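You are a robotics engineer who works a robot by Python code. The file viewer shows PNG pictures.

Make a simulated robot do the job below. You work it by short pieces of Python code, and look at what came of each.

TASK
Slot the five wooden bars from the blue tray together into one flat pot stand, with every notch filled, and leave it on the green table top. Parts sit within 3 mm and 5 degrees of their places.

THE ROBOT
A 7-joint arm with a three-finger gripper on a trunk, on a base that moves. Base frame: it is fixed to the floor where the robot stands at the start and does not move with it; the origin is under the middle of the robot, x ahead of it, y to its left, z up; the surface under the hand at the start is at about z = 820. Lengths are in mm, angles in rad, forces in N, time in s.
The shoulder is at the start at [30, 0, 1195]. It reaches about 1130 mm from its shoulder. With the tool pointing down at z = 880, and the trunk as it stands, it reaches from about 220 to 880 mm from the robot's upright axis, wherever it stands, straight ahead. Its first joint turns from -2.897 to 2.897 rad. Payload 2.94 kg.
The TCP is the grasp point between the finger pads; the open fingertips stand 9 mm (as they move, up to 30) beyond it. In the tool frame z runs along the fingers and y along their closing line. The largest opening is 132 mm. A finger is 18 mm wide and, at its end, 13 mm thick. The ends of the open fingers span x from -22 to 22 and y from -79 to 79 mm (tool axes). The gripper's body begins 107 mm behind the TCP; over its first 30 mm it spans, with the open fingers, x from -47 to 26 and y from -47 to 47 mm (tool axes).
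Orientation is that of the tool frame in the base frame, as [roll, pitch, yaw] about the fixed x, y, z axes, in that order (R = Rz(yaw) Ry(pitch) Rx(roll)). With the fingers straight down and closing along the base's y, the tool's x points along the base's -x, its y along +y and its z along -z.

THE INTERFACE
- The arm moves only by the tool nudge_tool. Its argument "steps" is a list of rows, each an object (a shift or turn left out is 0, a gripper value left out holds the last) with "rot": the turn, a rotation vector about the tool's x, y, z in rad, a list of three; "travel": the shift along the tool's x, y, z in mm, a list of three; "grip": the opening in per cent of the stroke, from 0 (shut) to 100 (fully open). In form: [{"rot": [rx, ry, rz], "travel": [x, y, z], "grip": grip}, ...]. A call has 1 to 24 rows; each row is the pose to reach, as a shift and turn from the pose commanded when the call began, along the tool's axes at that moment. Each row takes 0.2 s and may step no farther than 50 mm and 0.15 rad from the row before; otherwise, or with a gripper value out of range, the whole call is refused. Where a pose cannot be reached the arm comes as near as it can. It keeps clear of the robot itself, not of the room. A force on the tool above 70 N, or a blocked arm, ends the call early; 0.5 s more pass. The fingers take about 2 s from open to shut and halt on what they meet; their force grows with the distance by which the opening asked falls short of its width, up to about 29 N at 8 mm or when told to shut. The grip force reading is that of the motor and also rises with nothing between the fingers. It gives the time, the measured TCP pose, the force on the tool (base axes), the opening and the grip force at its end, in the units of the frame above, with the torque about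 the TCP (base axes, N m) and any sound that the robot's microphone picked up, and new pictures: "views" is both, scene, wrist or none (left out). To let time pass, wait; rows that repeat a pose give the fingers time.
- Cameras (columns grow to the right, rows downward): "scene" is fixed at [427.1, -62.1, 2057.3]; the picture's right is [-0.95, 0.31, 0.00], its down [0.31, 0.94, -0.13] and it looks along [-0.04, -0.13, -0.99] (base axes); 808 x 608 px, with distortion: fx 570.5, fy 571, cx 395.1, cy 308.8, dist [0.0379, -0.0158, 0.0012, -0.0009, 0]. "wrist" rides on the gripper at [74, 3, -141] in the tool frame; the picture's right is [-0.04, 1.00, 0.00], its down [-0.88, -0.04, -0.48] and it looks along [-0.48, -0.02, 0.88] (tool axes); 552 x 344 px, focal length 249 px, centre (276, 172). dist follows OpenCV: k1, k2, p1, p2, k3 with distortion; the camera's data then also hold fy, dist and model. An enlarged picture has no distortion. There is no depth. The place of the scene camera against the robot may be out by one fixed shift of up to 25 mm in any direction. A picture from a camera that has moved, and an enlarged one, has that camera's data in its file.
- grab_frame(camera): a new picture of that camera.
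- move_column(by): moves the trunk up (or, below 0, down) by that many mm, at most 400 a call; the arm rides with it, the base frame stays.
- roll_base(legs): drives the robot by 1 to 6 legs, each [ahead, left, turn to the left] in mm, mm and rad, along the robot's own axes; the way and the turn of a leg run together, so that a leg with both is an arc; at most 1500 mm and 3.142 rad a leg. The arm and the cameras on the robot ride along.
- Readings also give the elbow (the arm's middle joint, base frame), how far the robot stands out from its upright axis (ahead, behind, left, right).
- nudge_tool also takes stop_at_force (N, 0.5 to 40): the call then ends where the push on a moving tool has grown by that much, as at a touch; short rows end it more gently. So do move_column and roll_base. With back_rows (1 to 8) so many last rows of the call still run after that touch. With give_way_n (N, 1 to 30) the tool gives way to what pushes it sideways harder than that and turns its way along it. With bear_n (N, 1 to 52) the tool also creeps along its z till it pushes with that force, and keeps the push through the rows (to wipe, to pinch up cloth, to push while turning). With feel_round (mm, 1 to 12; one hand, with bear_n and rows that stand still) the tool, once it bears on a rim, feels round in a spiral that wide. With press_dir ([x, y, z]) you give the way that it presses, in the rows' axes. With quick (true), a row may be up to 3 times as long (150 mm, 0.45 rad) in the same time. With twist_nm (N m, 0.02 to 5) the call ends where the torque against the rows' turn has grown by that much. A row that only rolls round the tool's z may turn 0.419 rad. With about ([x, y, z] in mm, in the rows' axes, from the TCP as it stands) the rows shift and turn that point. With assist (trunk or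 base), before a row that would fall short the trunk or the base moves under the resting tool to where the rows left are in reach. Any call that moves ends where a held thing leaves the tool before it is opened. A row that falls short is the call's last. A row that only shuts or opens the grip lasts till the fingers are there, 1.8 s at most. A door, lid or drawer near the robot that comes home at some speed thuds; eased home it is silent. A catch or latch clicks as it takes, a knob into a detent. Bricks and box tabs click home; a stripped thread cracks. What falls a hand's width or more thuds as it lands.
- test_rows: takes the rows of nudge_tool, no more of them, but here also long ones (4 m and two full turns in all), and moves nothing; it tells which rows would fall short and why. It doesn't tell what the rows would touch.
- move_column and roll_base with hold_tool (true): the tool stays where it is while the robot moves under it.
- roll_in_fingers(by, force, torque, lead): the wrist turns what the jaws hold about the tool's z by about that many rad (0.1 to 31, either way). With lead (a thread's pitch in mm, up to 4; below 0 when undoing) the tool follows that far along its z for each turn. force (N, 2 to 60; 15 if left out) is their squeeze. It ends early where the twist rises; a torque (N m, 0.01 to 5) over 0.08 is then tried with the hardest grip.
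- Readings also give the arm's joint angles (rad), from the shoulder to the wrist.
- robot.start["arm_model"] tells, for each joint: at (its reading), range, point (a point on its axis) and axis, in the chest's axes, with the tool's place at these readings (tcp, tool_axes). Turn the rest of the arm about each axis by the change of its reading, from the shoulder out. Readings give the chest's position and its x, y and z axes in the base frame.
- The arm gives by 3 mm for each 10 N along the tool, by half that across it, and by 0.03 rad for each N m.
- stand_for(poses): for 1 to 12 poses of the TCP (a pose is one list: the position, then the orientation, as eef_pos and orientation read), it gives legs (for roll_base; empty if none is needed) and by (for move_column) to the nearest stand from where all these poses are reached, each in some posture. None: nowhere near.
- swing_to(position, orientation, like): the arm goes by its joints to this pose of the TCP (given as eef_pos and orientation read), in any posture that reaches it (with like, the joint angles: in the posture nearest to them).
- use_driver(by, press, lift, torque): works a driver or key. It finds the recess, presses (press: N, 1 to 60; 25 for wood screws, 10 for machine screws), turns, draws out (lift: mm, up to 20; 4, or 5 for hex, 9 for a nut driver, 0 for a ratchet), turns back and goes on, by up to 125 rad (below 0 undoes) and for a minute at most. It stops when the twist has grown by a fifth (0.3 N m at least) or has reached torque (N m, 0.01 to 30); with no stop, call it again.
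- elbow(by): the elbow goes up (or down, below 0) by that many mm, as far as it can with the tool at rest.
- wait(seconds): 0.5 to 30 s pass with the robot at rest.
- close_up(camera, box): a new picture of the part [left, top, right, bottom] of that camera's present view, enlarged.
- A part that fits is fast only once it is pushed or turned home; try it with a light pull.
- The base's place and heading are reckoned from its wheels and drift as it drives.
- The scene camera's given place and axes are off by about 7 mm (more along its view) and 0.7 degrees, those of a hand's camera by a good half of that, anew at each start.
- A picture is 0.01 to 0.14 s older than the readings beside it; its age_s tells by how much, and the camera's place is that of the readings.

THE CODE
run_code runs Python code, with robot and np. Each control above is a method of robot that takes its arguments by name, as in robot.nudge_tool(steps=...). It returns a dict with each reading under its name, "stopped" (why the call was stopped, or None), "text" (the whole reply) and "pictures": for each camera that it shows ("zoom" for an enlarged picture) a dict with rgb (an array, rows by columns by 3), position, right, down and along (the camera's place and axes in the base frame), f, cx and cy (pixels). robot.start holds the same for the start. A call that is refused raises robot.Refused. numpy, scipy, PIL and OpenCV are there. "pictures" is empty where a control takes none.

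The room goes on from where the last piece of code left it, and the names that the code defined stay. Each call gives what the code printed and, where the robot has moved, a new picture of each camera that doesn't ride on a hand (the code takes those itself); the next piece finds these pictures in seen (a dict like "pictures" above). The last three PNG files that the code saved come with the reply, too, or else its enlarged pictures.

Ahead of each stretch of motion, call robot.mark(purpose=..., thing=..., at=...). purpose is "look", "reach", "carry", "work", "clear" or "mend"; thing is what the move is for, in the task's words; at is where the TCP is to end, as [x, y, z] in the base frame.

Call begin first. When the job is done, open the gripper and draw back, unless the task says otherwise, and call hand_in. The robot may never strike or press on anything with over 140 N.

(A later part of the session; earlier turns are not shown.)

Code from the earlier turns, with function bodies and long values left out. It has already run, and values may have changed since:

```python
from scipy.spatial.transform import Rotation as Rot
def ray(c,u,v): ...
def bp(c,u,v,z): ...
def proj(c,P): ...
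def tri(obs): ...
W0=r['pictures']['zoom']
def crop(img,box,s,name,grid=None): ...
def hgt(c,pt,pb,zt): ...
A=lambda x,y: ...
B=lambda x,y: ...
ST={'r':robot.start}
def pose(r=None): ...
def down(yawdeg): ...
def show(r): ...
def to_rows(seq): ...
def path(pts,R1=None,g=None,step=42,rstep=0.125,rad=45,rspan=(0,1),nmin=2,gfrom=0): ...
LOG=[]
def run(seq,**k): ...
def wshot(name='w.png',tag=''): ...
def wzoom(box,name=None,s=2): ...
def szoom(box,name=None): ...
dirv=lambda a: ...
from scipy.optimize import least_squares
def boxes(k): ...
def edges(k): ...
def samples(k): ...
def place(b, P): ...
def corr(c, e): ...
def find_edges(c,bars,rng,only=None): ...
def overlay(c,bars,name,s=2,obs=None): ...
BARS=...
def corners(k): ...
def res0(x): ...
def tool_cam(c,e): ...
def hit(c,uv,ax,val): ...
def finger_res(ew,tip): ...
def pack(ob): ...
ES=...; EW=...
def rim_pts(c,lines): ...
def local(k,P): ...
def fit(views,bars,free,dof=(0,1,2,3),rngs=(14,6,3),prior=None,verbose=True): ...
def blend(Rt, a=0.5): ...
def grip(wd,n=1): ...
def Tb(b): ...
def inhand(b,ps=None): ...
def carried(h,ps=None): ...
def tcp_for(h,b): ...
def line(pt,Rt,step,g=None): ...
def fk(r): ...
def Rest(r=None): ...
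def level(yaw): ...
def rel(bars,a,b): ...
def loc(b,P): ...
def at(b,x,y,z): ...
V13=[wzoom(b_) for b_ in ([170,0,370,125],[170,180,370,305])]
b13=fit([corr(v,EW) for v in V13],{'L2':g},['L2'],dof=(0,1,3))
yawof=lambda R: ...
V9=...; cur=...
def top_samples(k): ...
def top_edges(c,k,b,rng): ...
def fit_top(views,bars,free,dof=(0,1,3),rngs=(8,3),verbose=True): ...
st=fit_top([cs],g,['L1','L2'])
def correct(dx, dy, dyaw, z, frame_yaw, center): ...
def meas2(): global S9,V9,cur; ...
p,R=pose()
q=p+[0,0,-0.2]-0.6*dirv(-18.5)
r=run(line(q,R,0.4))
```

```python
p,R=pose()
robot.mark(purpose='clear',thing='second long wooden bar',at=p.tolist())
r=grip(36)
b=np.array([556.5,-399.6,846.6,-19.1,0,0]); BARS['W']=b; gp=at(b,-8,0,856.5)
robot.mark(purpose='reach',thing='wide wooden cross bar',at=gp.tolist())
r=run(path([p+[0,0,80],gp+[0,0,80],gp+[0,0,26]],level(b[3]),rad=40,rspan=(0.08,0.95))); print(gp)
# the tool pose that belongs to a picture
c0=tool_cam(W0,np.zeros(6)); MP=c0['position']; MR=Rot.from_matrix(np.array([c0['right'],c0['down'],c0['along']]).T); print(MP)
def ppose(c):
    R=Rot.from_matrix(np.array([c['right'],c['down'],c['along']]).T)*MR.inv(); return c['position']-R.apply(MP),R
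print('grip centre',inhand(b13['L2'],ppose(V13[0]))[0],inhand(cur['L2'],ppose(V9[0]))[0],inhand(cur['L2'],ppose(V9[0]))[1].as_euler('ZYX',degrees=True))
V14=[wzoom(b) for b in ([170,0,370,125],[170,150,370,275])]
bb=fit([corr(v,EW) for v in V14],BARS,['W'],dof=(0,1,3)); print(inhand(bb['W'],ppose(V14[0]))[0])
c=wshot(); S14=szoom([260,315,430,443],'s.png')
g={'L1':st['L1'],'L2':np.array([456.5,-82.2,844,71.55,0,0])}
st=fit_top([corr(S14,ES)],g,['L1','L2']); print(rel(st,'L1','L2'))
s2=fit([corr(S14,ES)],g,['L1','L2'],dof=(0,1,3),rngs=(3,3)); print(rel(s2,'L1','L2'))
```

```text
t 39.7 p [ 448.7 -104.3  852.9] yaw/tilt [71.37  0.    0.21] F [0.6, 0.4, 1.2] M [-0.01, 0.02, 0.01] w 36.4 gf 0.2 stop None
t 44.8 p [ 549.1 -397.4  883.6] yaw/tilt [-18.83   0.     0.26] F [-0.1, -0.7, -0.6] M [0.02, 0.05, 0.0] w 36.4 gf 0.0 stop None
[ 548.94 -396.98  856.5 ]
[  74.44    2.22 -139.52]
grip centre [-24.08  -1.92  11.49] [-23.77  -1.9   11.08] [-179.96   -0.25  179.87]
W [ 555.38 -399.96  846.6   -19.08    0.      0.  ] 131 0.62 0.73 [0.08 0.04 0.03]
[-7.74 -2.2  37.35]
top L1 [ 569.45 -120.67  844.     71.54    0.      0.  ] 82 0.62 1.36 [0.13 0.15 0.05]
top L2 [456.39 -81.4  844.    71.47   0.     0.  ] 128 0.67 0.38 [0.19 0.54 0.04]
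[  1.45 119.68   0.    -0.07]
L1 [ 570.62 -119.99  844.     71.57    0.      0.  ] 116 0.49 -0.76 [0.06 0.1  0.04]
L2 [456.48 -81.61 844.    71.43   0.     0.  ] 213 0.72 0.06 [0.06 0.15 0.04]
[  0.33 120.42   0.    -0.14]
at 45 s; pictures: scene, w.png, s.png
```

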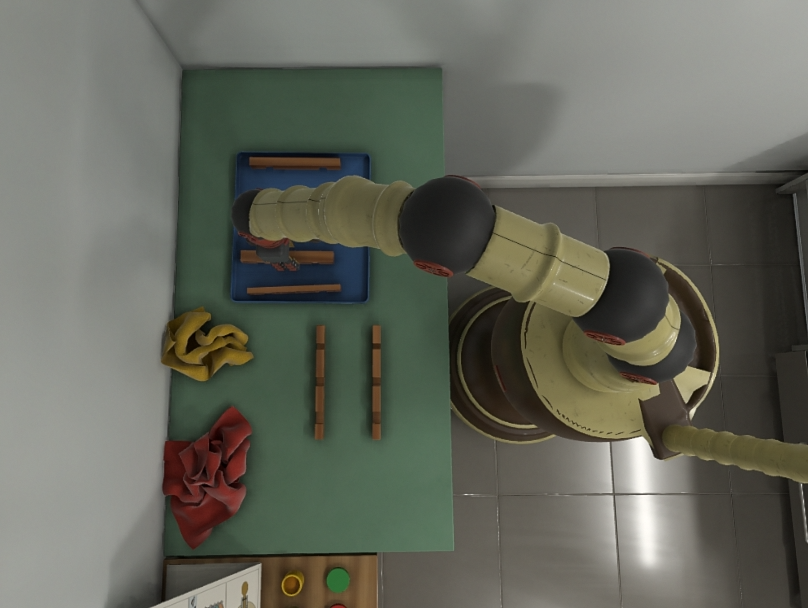

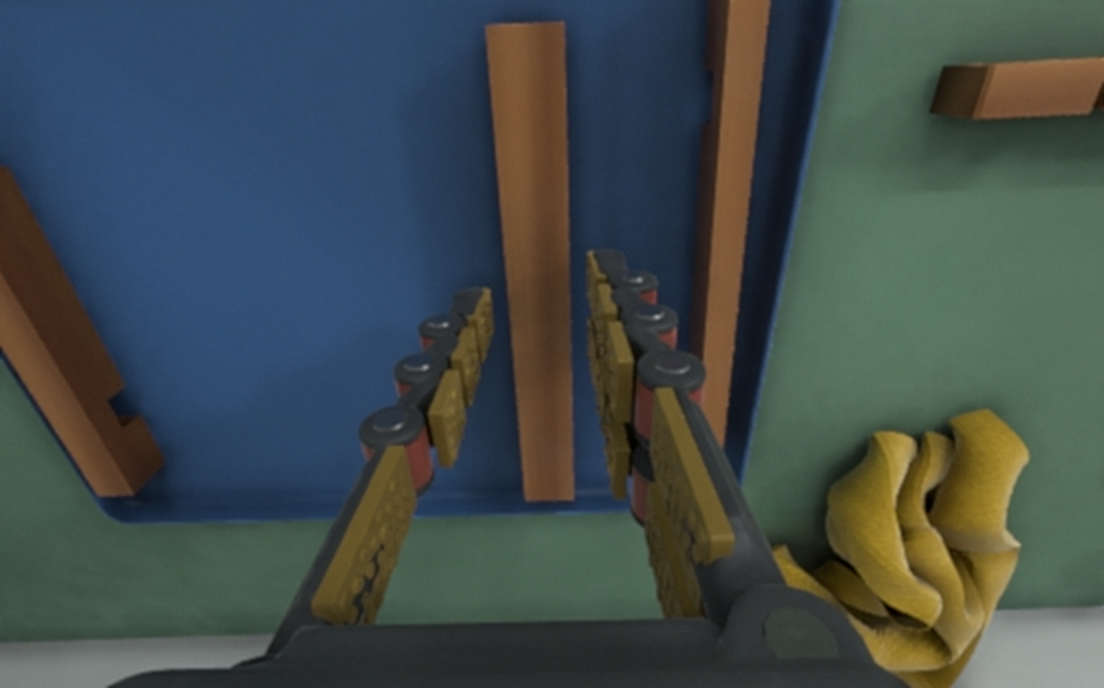

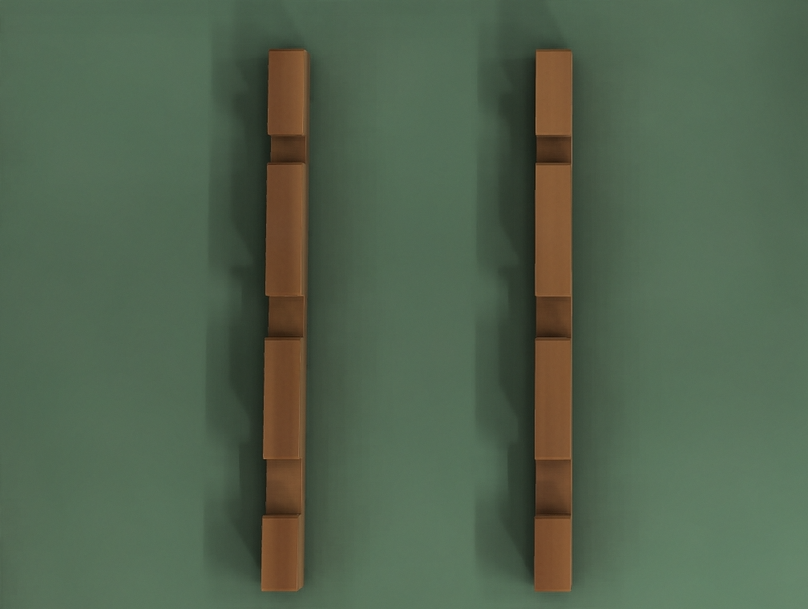

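```python
def goal(c,h,b):
    # reading-frame target that puts a bar with in-hand pose h at b, going by picture c
    pp,Rp=ppose(c); p,R=pose(); pt,Rt=tcp_for(h,b)
    return p+(pt-pp),level(yawof(R)+yawof(Rt)-yawof(Rp))
H0=down(0).inv()
q,Rt=goal(V14[0],(np.array([-8,-1.9,10.5]),H0),bb['W'])
r=run(path([q],Rt,step=10),stop_at_force=6); print(q)
assert not r['stopped']
r=grip(0)
V15=[wzoom(b) for b in ([170,0,370,125],[170,160,370,285])]
bb=fit([corr(v,EW) for v in V15],bb,['W'],dof=(0,1,3)); hW=inhand(bb['W'],ppose(V15[0])); print(hW[0],hW[1].as_euler('ZYX',degrees=True))
t_=fit_top([corr(v,EW) for v in V15],bb,['W'],dof=(0,1,2,3)); print(inhand(t_['W'],ppose(V15[0]))[0])
assert 22.5<r['width']<25
BARS['L1']=np.array([571.2,-119.6,844,71.5,0,0]); BARS['L2']=np.r_[place(BARS['L1'],[0.2,120.2,0]),71.45,0,0]
def slot(x,bars,z=844): 
    a,b=place(bars['L1'],[x,0,0]),place(bars['L2'],[x,0,0]); m=(a+b)/2
    return np.array([m[0],m[1],z,np.degrees(np.arctan2(a[1]-b[1],a[0]-b[0])),0,0])
q,Rt=goal(V15[0],hW,slot(75,BARS)); print(q)
p,R=pose()
robot.mark(purpose='carry',thing='wide wooden cross bar',at=q.tolist())
r=run(path([p+[0,0,70],q+[0,0,73],q+[0,0,30]],Rt,rad=30,step=36))
c=wshot(); S16=szoom([260,345,430,473],'s.png')
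```

```text
t 46.3 p [ 549.7 -397.3  855.5] yaw/tilt [-19.23   0.11   0.32] F [0.1, 0.0, -0.2] M [0.0, 0.01, -0.02] w 36.4 gf 0.1 stop None
[ 548.88 -397.38  856.75]
t 47.5 p [ 548.9 -396.5  855.2] yaw/tilt [-19.23   0.23   0.32] F [-0.1, -0.1, -0.7] M [-0.04, -0.13, 0.03] w 24.0 gf 28.7 stop None
W [ 555.11 -399.42  846.6   -19.3     0.      0.  ] 90 0.57 0.1 [0.21 0.08 0.03]
[-5.75 -1.7   7.87] [179.94   0.13 179.56]
top W [ 556.94 -400.24  844.95  -19.33    0.      0.  ] 123 0.45 0.34 [1.78 0.73 1.78 0.03]
[-7.74 -1.88  9.51]
[531.81 -26.46 852.6 ]
t 52.2 p [534.  -25.5 880. ] yaw/tilt [-18.94   0.11  -0.26] F [-0.3, -0.3, -0.9] M [0.01, 0.02, -0.01] w 24.0 gf 28.9 stop None
at 52 s; pictures: scene, w.png, s.png
```

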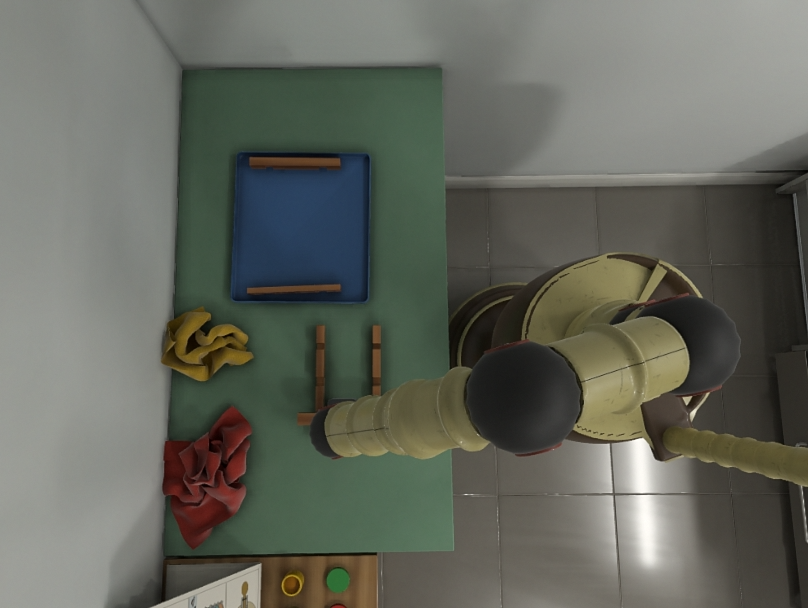

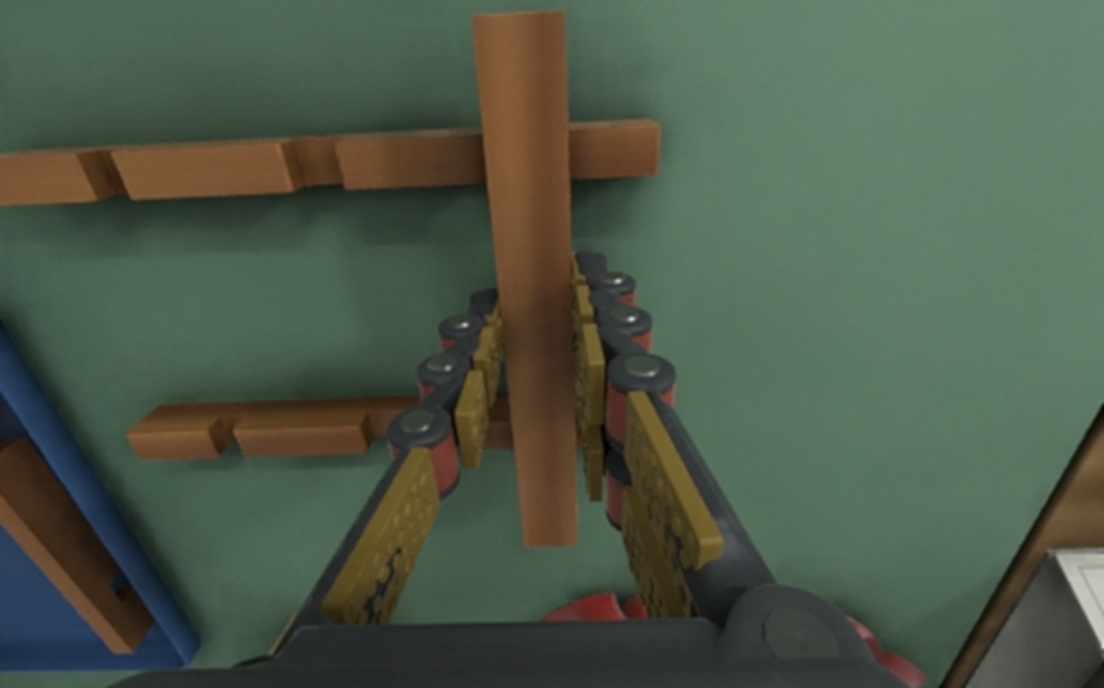

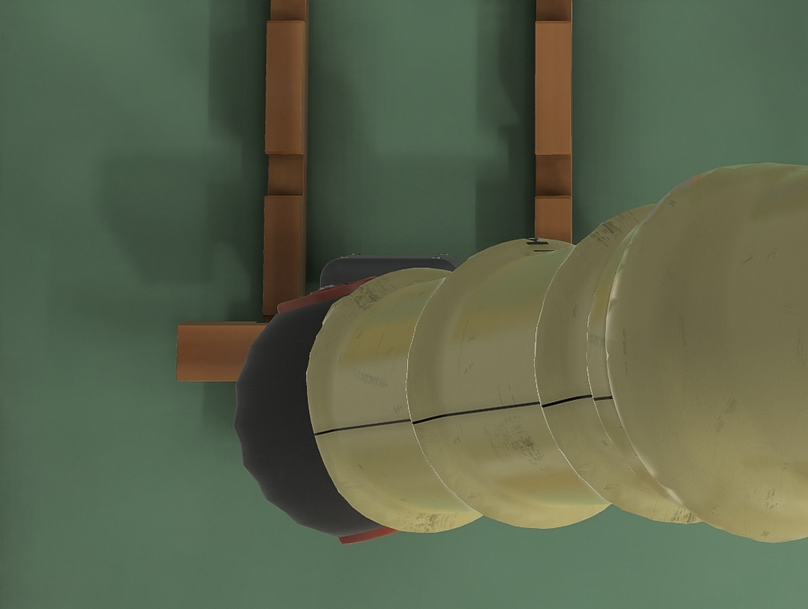

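```python
LOC={'L1':np.array([0,-60.1,0,0,0,0.]),'L2':np.array([0.2,60.1,0,-0.05,0,0]),'W':np.array([75,0,0,-90,0,0.]),'M':np.array([0,0,0,-90,0,0.]),'N':np.array([-75,0,0,-90,0,0.])}
def comp(g,l):
    q,Q=Tb(g); a,A_=Tb(l); return np.r_[q+Q.apply(a),(Q*A_).as_euler('ZYX',degrees=True)]
def relp(g,b):
    q,Q=Tb(g); a,A_=Tb(b); return np.r_[Q.inv().apply(a-q),(Q.inv()*A_).as_euler('ZYX',degrees=True)]
def fit_group(views,g,keys,others,rngs=(14,6,3)):
    g=np.array(g,float)
    for rng in rngs:
        bars={k:comp(g,LOC[k]) for k in keys}; bars.update(others)
        OB=[pack(find_edges(c,bars,rng,only=keys)) for c in views]
        def res(x):
            out=[x[4:6]/0.3,[x[6]/0.3]]
            for c,ob in zip(views,OB):
                for k,(P,q,n) in ob.items(): out.append(((proj(c,place(x[:6],place(LOC[k],P)))-q)*n).sum(1)+x[6])
            return np.concatenate(out)
        so=least_squares(res,np.r_[g,0],loss='soft_l1',f_scale=0.6); g=so.x[:6]
    print('stand',g,len(so.fun),round(np.std(so.fun),2),round(so.x[6],2),np.sqrt(np.diag(np.linalg.inv(so.jac.T@so.jac)))[:6])
    return g
GS=np.r_[place(BARS['L1'],[0,60.1,0]),71.5,0,0]
GSs=np.array([513.4,-100.9,844,71.51,0,0])
def hover(k,h,keys,sbox=[260,330,430,458]):
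    global VH,GH,BH,SH
    VH=[wzoom(b) for b in ([190,0,370,112],[190,180,370,292],[0,20,200,145],[40,150,220,262],[352,20,552,145],[330,150,510,262])]; vv=[corr(v,EW) for v in VH]
    ps_=ppose(VH[0]); b=carried(h,ps_)
    GH=fit_group(vv,GS,keys,{k:b}); bars={j:comp(GH,LOC[j]) for j in keys}; bars[k]=b
    tg=comp(GH,LOC[k]); print('by grip   ',relp(tg,b))
    b1=fit(vv[:2],bars,[k],dof=(0,1,2,3),rngs=(6,3)); print('silhouette',relp(tg,b1[k]),inhand(b1[k],ps_)[0])
    b2=fit_top(vv[:2],b1,[k],dof=(0,1,2,3,4),rngs=(4,3)); print('top       ',relp(tg,b2[k]),inhand(b2[k],ps_)[0])
    SH=szoom(sbox); ts_=comp(GSs,LOC[k]); b3=fit_top([corr(SH,ES)],{k:comp(ts_,relp(tg,b1[k]))},[k],dof=(0,1),rngs=(5,3)); print('scene     ',relp(ts_,b3[k]))
    BH=b1; overlay(vv[0],b1,'o.png'); overlay(vv[1],b1,'o2.png'); overlay(corr(SH,ES),{k:b3[k],**{j:comp(GSs,LOC[j]) for j in keys}},'s.png',s=2)
    print('hand',(Rest()*down(0).inv()).as_euler('ZYX',degrees=True))
hover('W',hW,['L1','L2'])
```

```text
stand [ 514.9  -101.31  842.78   71.45    0.02   -0.08] 139 0.49 -0.59 [0.06 0.09 0.21 0.04 0.11 0.13]
by grip    [-0.26  1.74 29.01 -0.34 -0.01 -0.6 ]
W [540.42 -29.04 870.41 -18.9   -0.09  -0.61] 68 0.51 0.13 [0.07 0.05 0.19 0.03]
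silhouette [ 1.25  1.63 27.65 -0.35 -0.01 -0.6 ] [-7.25 -1.8   9.23]
top W [540.26 -29.01 870.02 -18.89  -0.5   -0.61] 117 0.26 0.29 [0.08 0.03 0.44 0.03 0.24]
top        [ 1.08  1.61 27.26 -0.34 -0.42 -0.6 ] [-7.09 -1.83  9.62]
top W [538.48 -28.53 871.65 -18.84  -0.01  -0.6 ] 32 0.37 -0.02 [0.19 0.12]
scene      [ 0.83  1.59 27.65 -0.35 -0.01 -0.6 ]
hand [-18.94   0.11  -0.32]
at 52 s; pictures: o.png, o2.png, s.png
```

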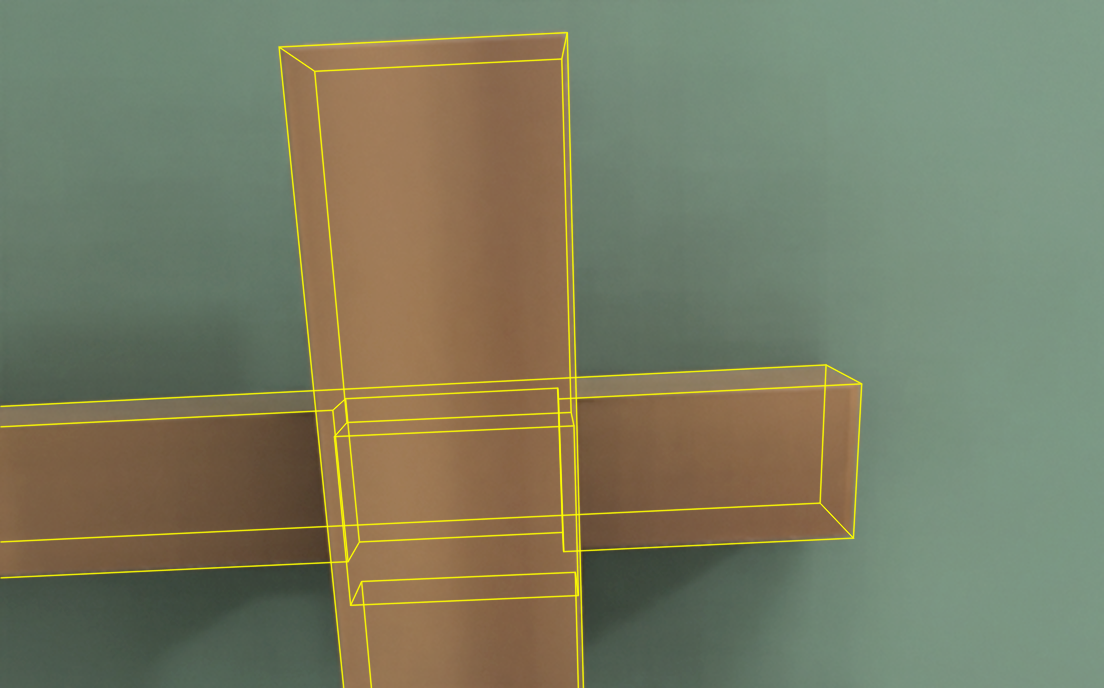

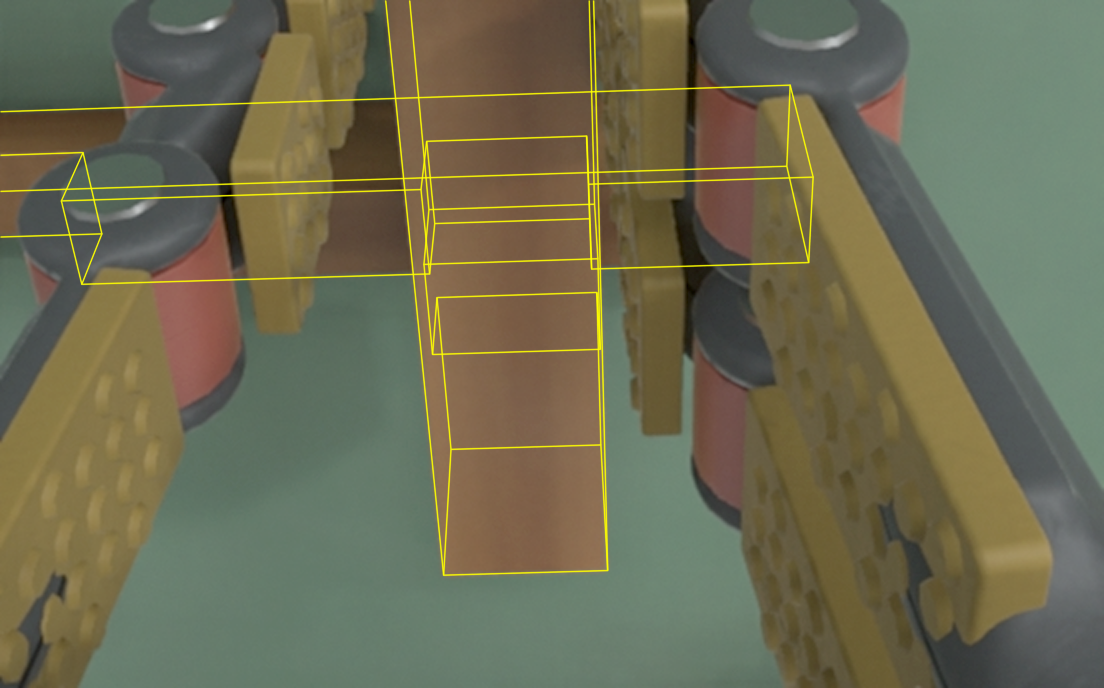

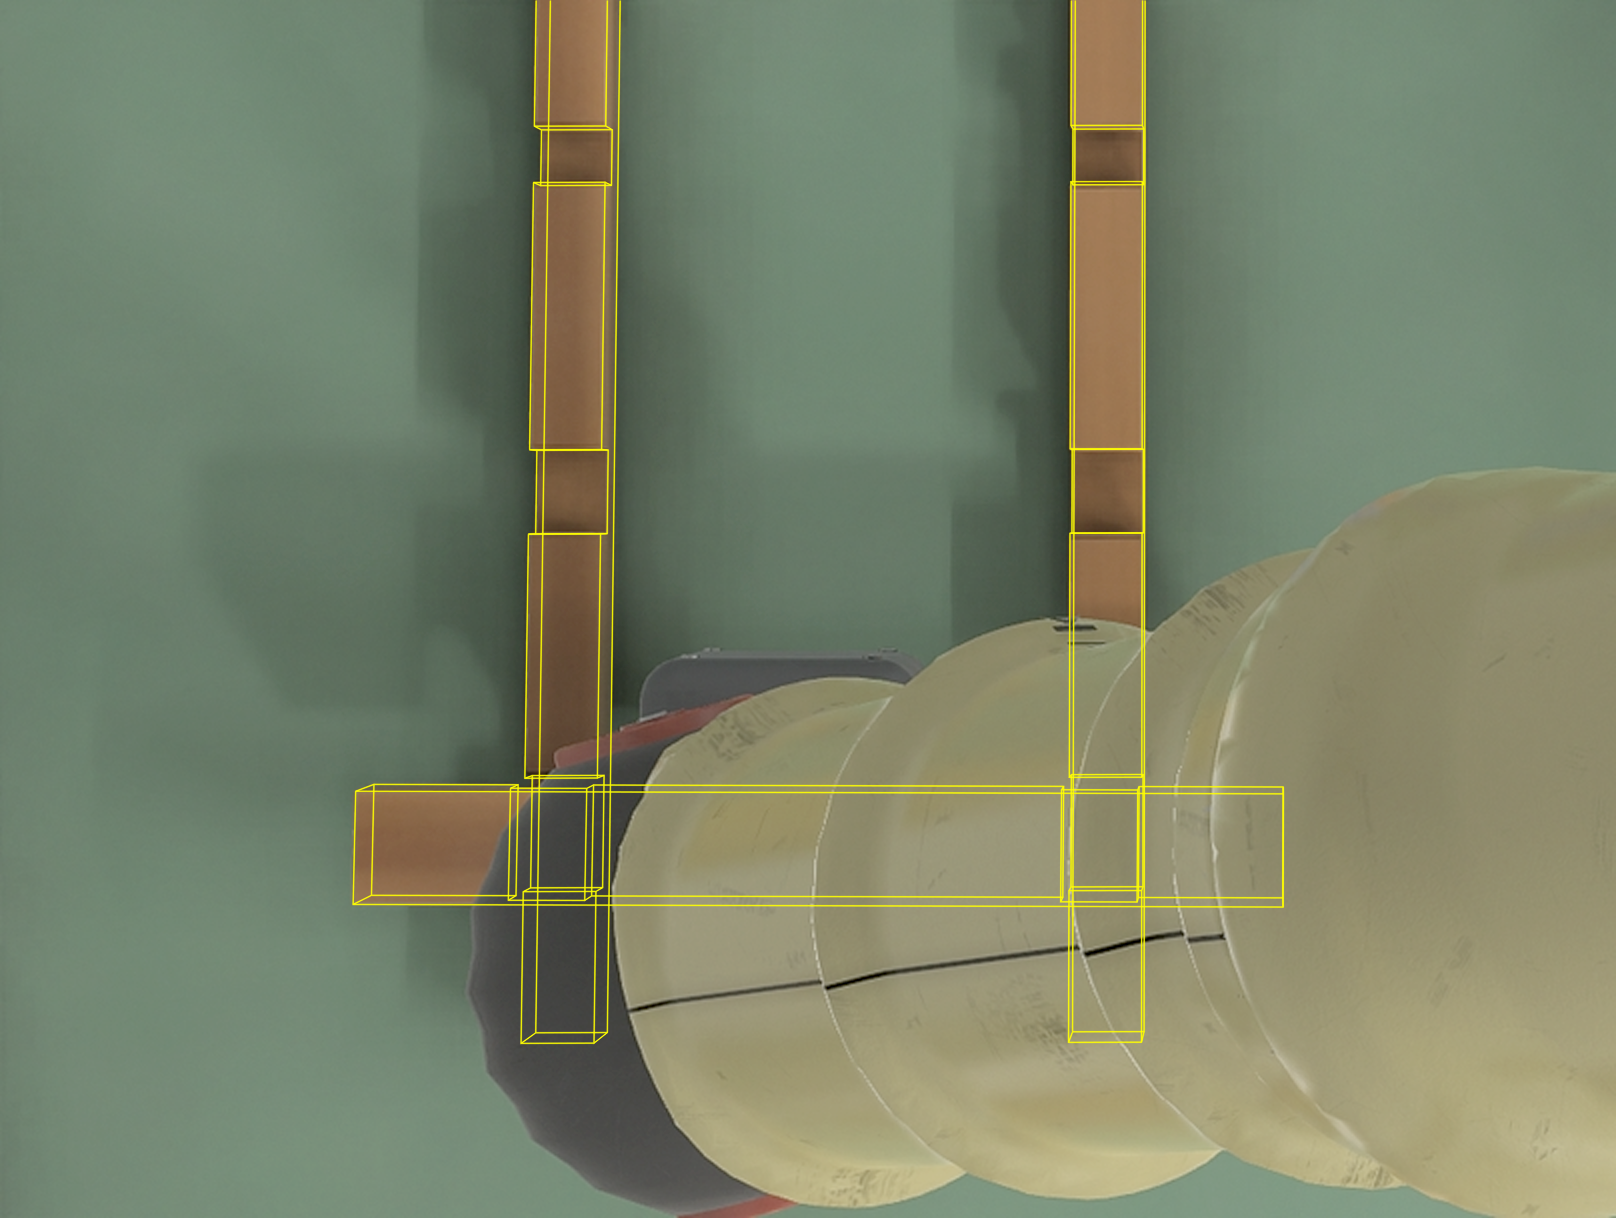

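```python
hW=(inhand(BH['W'],ppose(VH[0]))[0],Rot.from_euler('ZYX',[179.94,0,180],degrees=True))
def lower(dx,dy,dyaw,dz,k,step=3,lead=0.35,**kw):
    p,R=pose(); q,Rt=correct(dx,dy,dyaw,p[2]-dz,-18.5,BH[k]); n=max(2,int(np.ceil(dz/step))); v=(R.inv()*Rt).as_rotvec(); seq=[]
    for i in range(1,n+1):
        a=min(1,i/n/lead); seq.append((np.r_[p[:2]+(q-p)[:2]*a,p[2]-dz*i/n],R*Rot.from_rotvec(v*a),None))
    return run(seq,**kw)
r=lower(-1.05,-1.6,0.35,13,'W',step=2.2,lead=0.3,stop_at_force=4)
hover('W',hW,['L1','L2'])
```

```text
t 53.7 p [531.7 -28.2 867. ] yaw/tilt [-18.37   0.23   0.26] F [0.3, -0.7, -1.0] M [0.01, 0.03, 0.0] w 24.0 gf 29.4 stop None
stand [ 514.3  -100.74  842.69   71.18    0.07   -0.01] 136 0.58 -0.72 [0.06 0.08 0.19 0.04 0.11 0.11]
by grip    [ 0.08 -0.3  16.99  0.49  0.17  0.48]
W [538.5  -30.05 859.78 -18.36   0.16   0.41] 68 0.53 0.16 [0.07 0.05 0.2  0.03]
silhouette [ 0.1  -0.3  17.18  0.47  0.17  0.48] [-7.26 -1.8   9.04]
top W [538.35 -30.04 859.38 -18.35  -0.28   0.41] 119 0.23 0.28 [0.07 0.03 0.42 0.03 0.23]
top        [-0.04 -0.34 16.78  0.47 -0.27  0.48] [-7.13 -1.84  9.44]
top W [537.71 -30.96 861.18 -18.02   0.17   0.48] 30 0.73 -0.05 [0.17 0.13]
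scene      [ 0.87 -0.97 17.18  0.47  0.17  0.48]
hand [-18.31   0.15   0.13]
at 54 s; pictures: scene, o.png, o2.png, s.png
```

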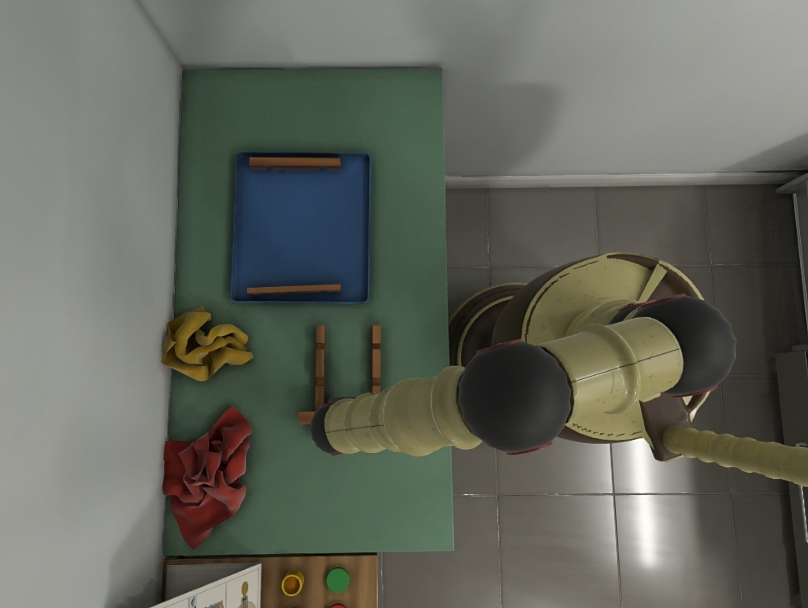

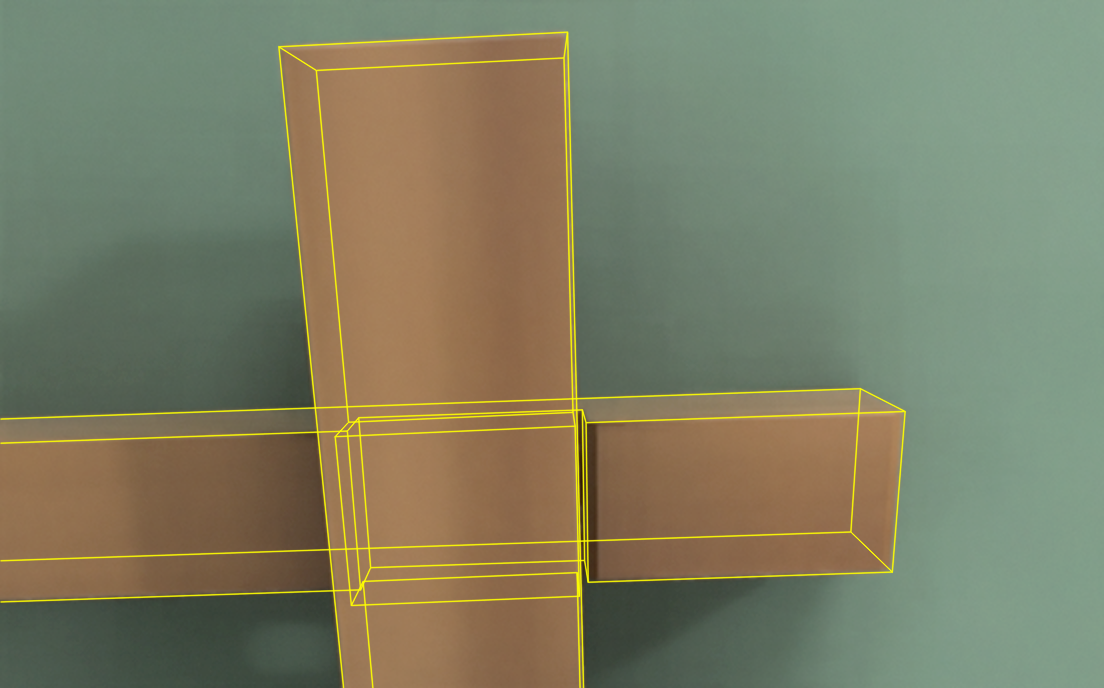

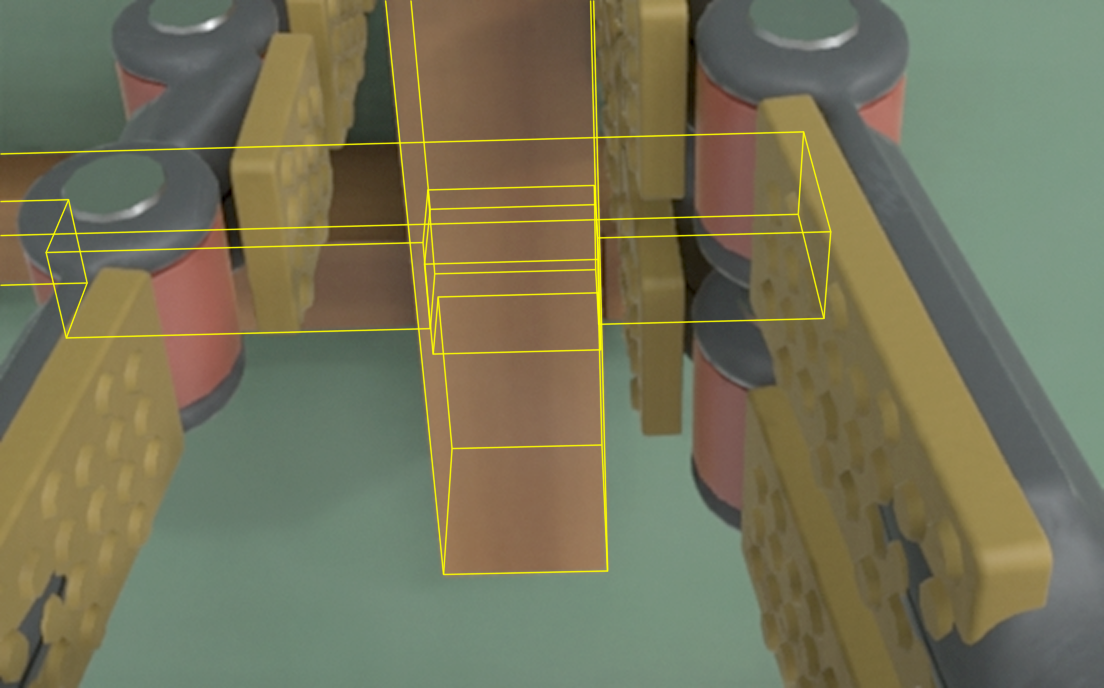

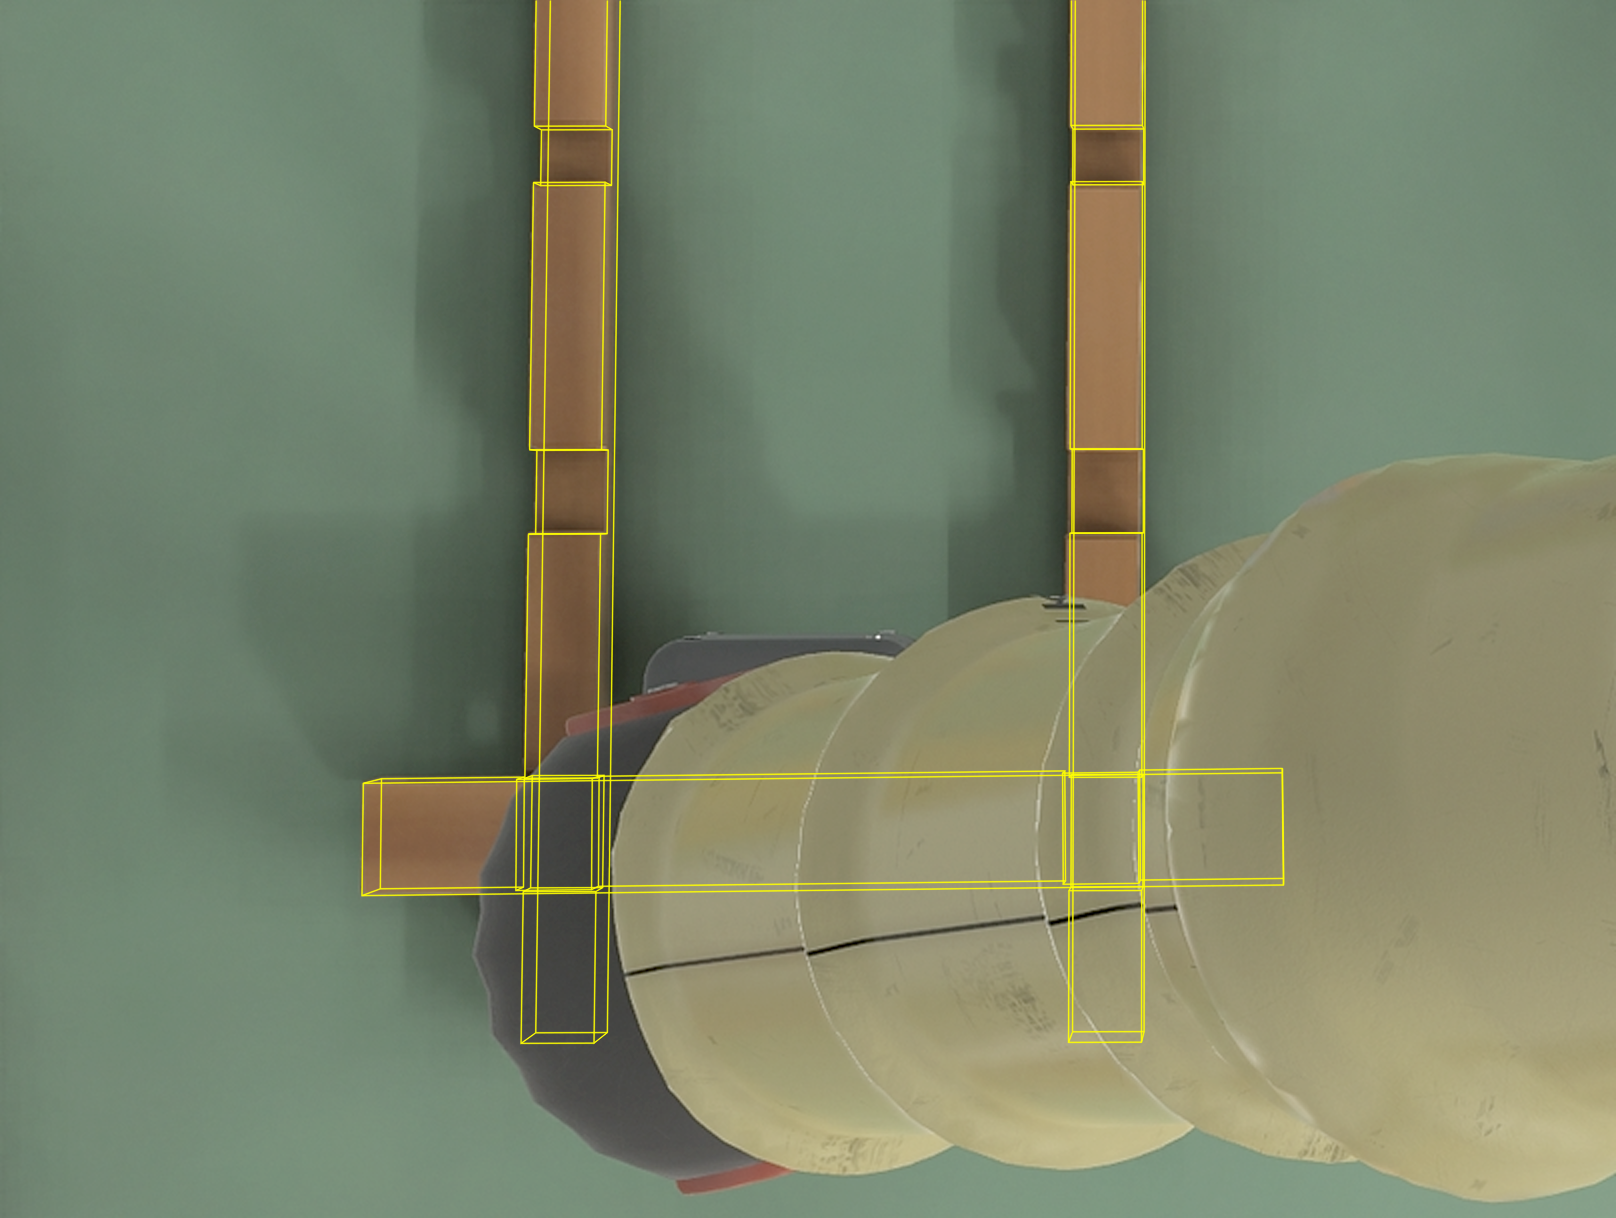

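```python
p,R=pose()
robot.mark(purpose='work',thing='wide wooden cross bar',at=[float(p[0]),float(p[1]),851.5])
r=lower(-0.7,0.5,-0.2,19,'W',step=1.5,lead=0.15,stop_at_force=8); print(r['text'])
hover('W',hW,['L1','L2'])
```

```text
t 56.6 p [532.9 -28.3 851.5] yaw/tilt [-18.37   0.11   0.38] F [-0.7, -0.6, 6.3] M [0.13, 0.31, 0.04] w 24.0 gf 29.0 stop None
clock: 56.6
eef_pos: [532.9, -28.3, 851.5]
orientation: [3.135, -0.002, 2.821]
ft_force: [-0.7, -0.6, 6.3]
moment: [0.13, 0.31, 0.04]
width: 24.0
gripper_force: 29.0
joint angles: [0.059, 0.321, 0.745, 1.641, 0.014, 0.431, 0.248]
elbow: [315.5, -15.7, 1478.7]
joints allow a turn about the tool's z of: [2.618, -3.142]
trunk travel left (down, up): [-259.0, 281.0]
robot x, y, heading: [-1.6, -0.2, -0.002]
stands out: [586.0, 270.0, 270.0, 270.0]
chest position: [4.6, 0.7, 1194.1]
chest axes: [[1.0, 0.0, -0.004], [0.0, 1.0, -0.0007], [0.004, 0.0007, 1.0]]
stand [ 514.21 -101.61  842.49   71.43    0.09   -0.38] 123 0.81 -0.5 [0.06 0.1  0.15 0.05 0.08 0.09]
by grip    [0.01 0.15 0.29 0.18 0.43 0.4 ]
W [538.11 -30.4  842.73 -18.43   0.05   0.31] 55 0.5 0.15 [0.07 0.05 0.2  0.03]
silhouette [-0.01  0.11  0.37  0.14  0.43  0.4 ] [-7.23 -1.84  9.15]
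top W [538.05 -30.4  842.49 -18.41  -0.25   0.31] 120 0.33 0.21 [0.07 0.03 0.43 0.03 0.23]
top        [-0.08  0.09  0.13  0.15  0.13  0.4 ] [-7.17 -1.86  9.39]
top W [537.24 -30.21 844.37 -18.35   0.43   0.4 ] 31 0.11 -0.02 [0.17 0.12]
scene      [ 0.19 -0.4   0.37  0.14  0.43  0.4 ]
hand [-18.34   0.02   0.24]
at 57 s; pictures: scene, o.png, o2.png, s.png
```

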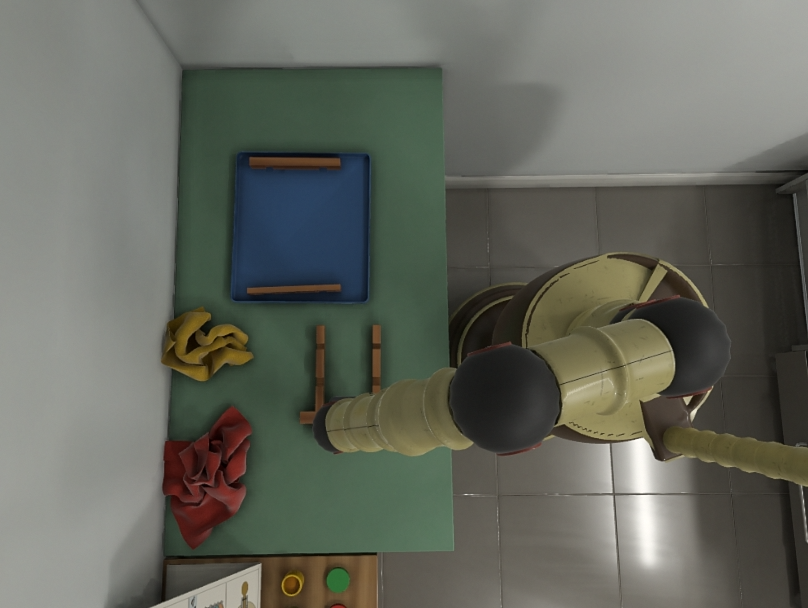

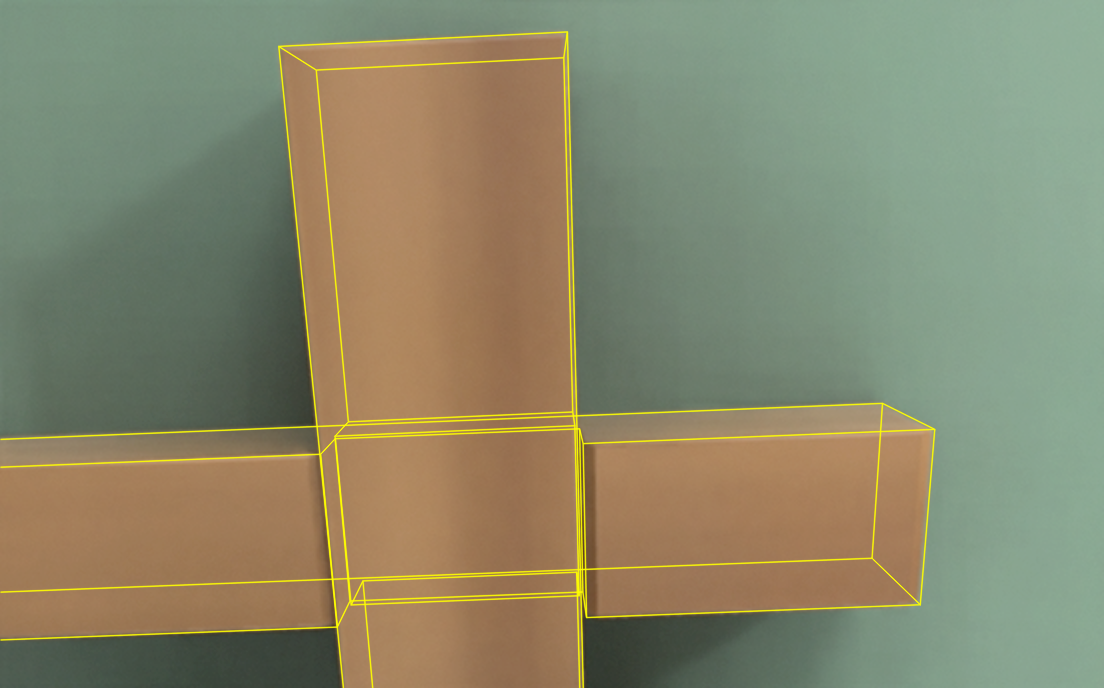

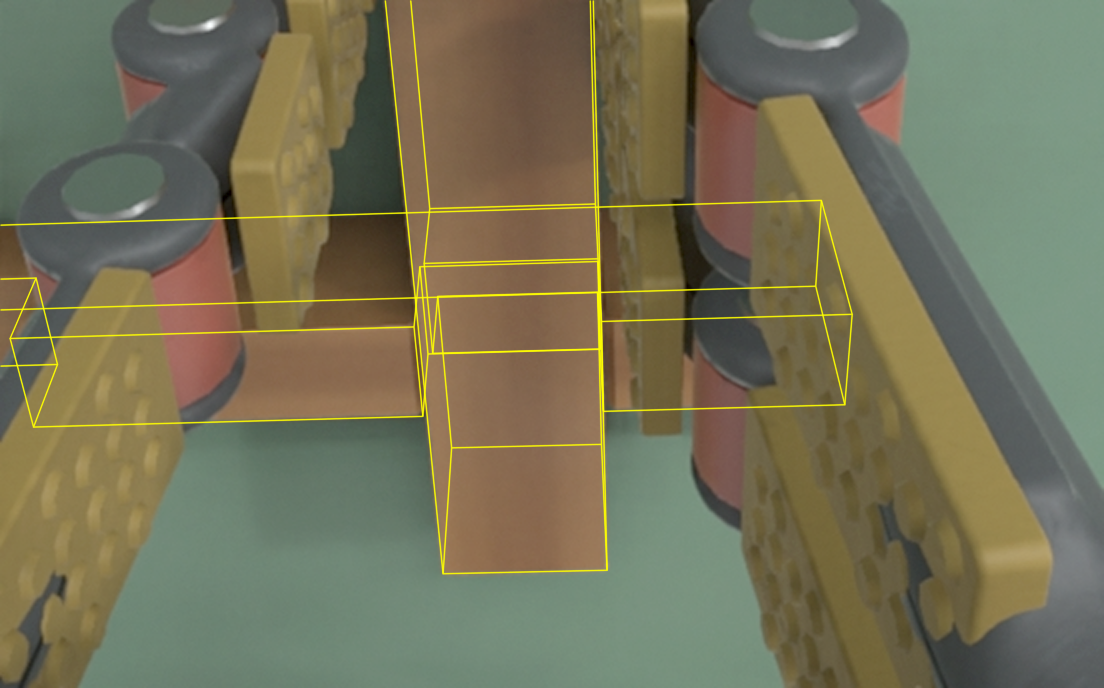

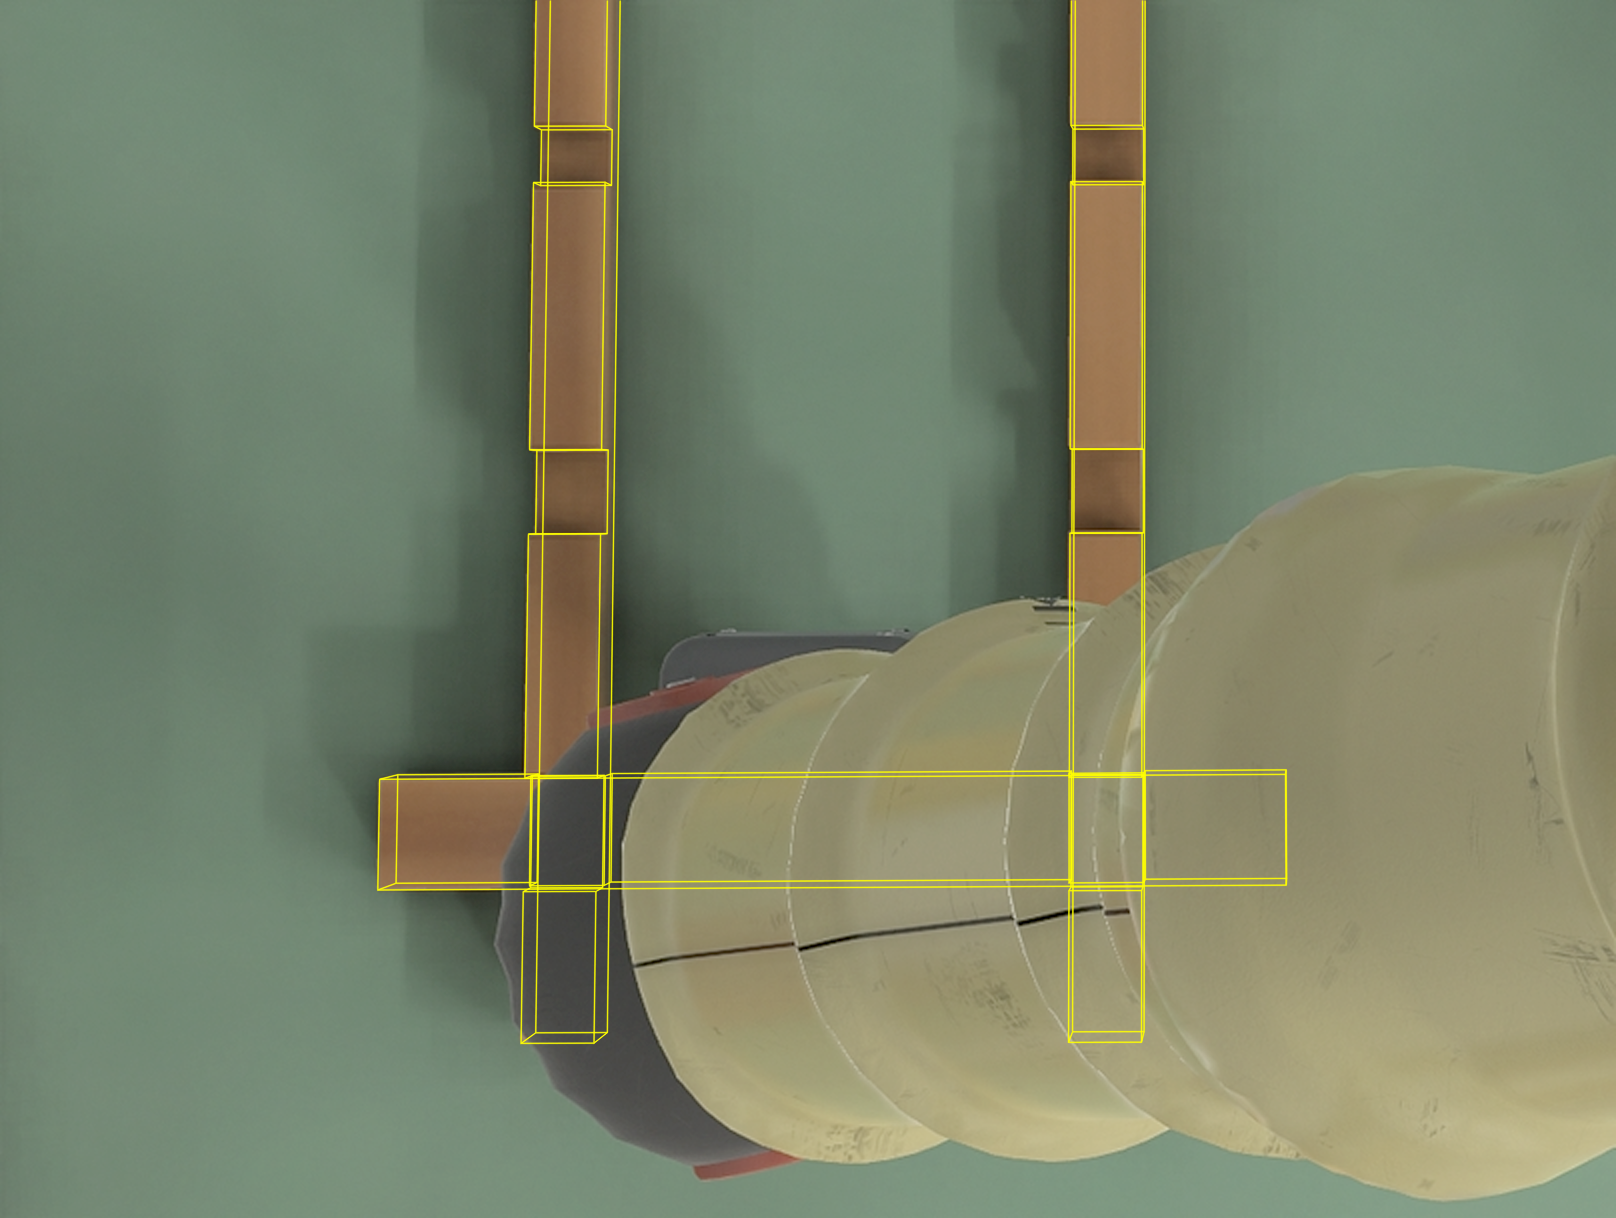

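```python
p,R=pose()
robot.mark(purpose='clear',thing='wide wooden cross bar',at=p.tolist())
r=grip(35)
b=np.array([475.5,-598.5,846.6,-19.1,0,0]); BARS['M']=b; gp=at(b,-8,2.5,856.5)
robot.mark(purpose='reach',thing='medium wooden cross bar',at=gp.tolist())
r=run(path([p+[0,0,85],gp+[0,0,85],gp+[0,0,26]],level(b[3]),rad=40,g=26,gfrom=0.3,step=45)); print(gp)
V17=[wzoom(b) for b in ([170,0,370,125],[170,150,370,275])]
bb=fit([corr(v,EW) for v in V17],{'M':b},['M'],dof=(0,1,2,3)); print(inhand(bb['M'],ppose(V17[0]))[0])
cw=corr(V17[0],EW); print([loc(bb['M'],bp(cw,*p,835)) for p in rim_pts(cw,[((250,v),(120,v)) for v in(150,300)])])
c=wshot(); F7=wzoom([215,105,335,180],'f1.png'); S17=szoom([260,315,430,443],'s.png')
s2=fit([corr(S17,ES)],{k:comp(GSs,LOC[k]) for k in('L1','L2','W')},['L1','L2','W'],dof=(0,1,3),rngs=(3,3))
for k in s2: print(k,relp(comp(GSs,LOC[k]),s2[k]))
```

```text
t 57.8 p [532.6 -28.7 850. ] yaw/tilt [-18.37   0.23   0.26] F [-0.7, 0.1, 0.1] M [-0.01, -0.02, 0.01] w 35.3 gf 0.1 stop None
t 63.2 p [ 464.8 -590.   884. ] yaw/tilt [-19.46  -0.34  -0.03] F [0.2, -1.4, -0.4] M [0.0, 0.01, -0.02] w 26.1 gf 0.1 stop None
[ 468.76 -593.52  856.5 ]
M [ 476.61 -599.06  846.81  -19.01    0.      0.  ] 132 0.6 0.01 [0.08 0.05 0.25 0.03]
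[-12.28  -5.54  38.03]
[array([-81.56, -26.6 , -11.81]), array([-43.27, -26.67, -11.81])]
L1 [ 570.96 -120.1   844.     71.45    0.      0.  ] 95 0.51 -0.77 [0.07 0.11 0.05]
L2 [456.92 -82.07 844.    71.26   0.     0.  ] 168 0.68 -0.09 [0.1  0.26 0.04]
W [537.85 -30.41 844.   -18.35   0.     0.  ] 95 0.81 -0.71 [0.11 0.07 0.06]
L1 [ 0.05 -0.58  0.   -0.06  0.    0.  ]
L2 [-0.26 -0.57  0.   -0.2   0.    0.  ]
W [ 0.83 -0.39  0.    0.14  0.    0.  ]
at 63 s; pictures: scene, w.png, f1.png, s.png
```

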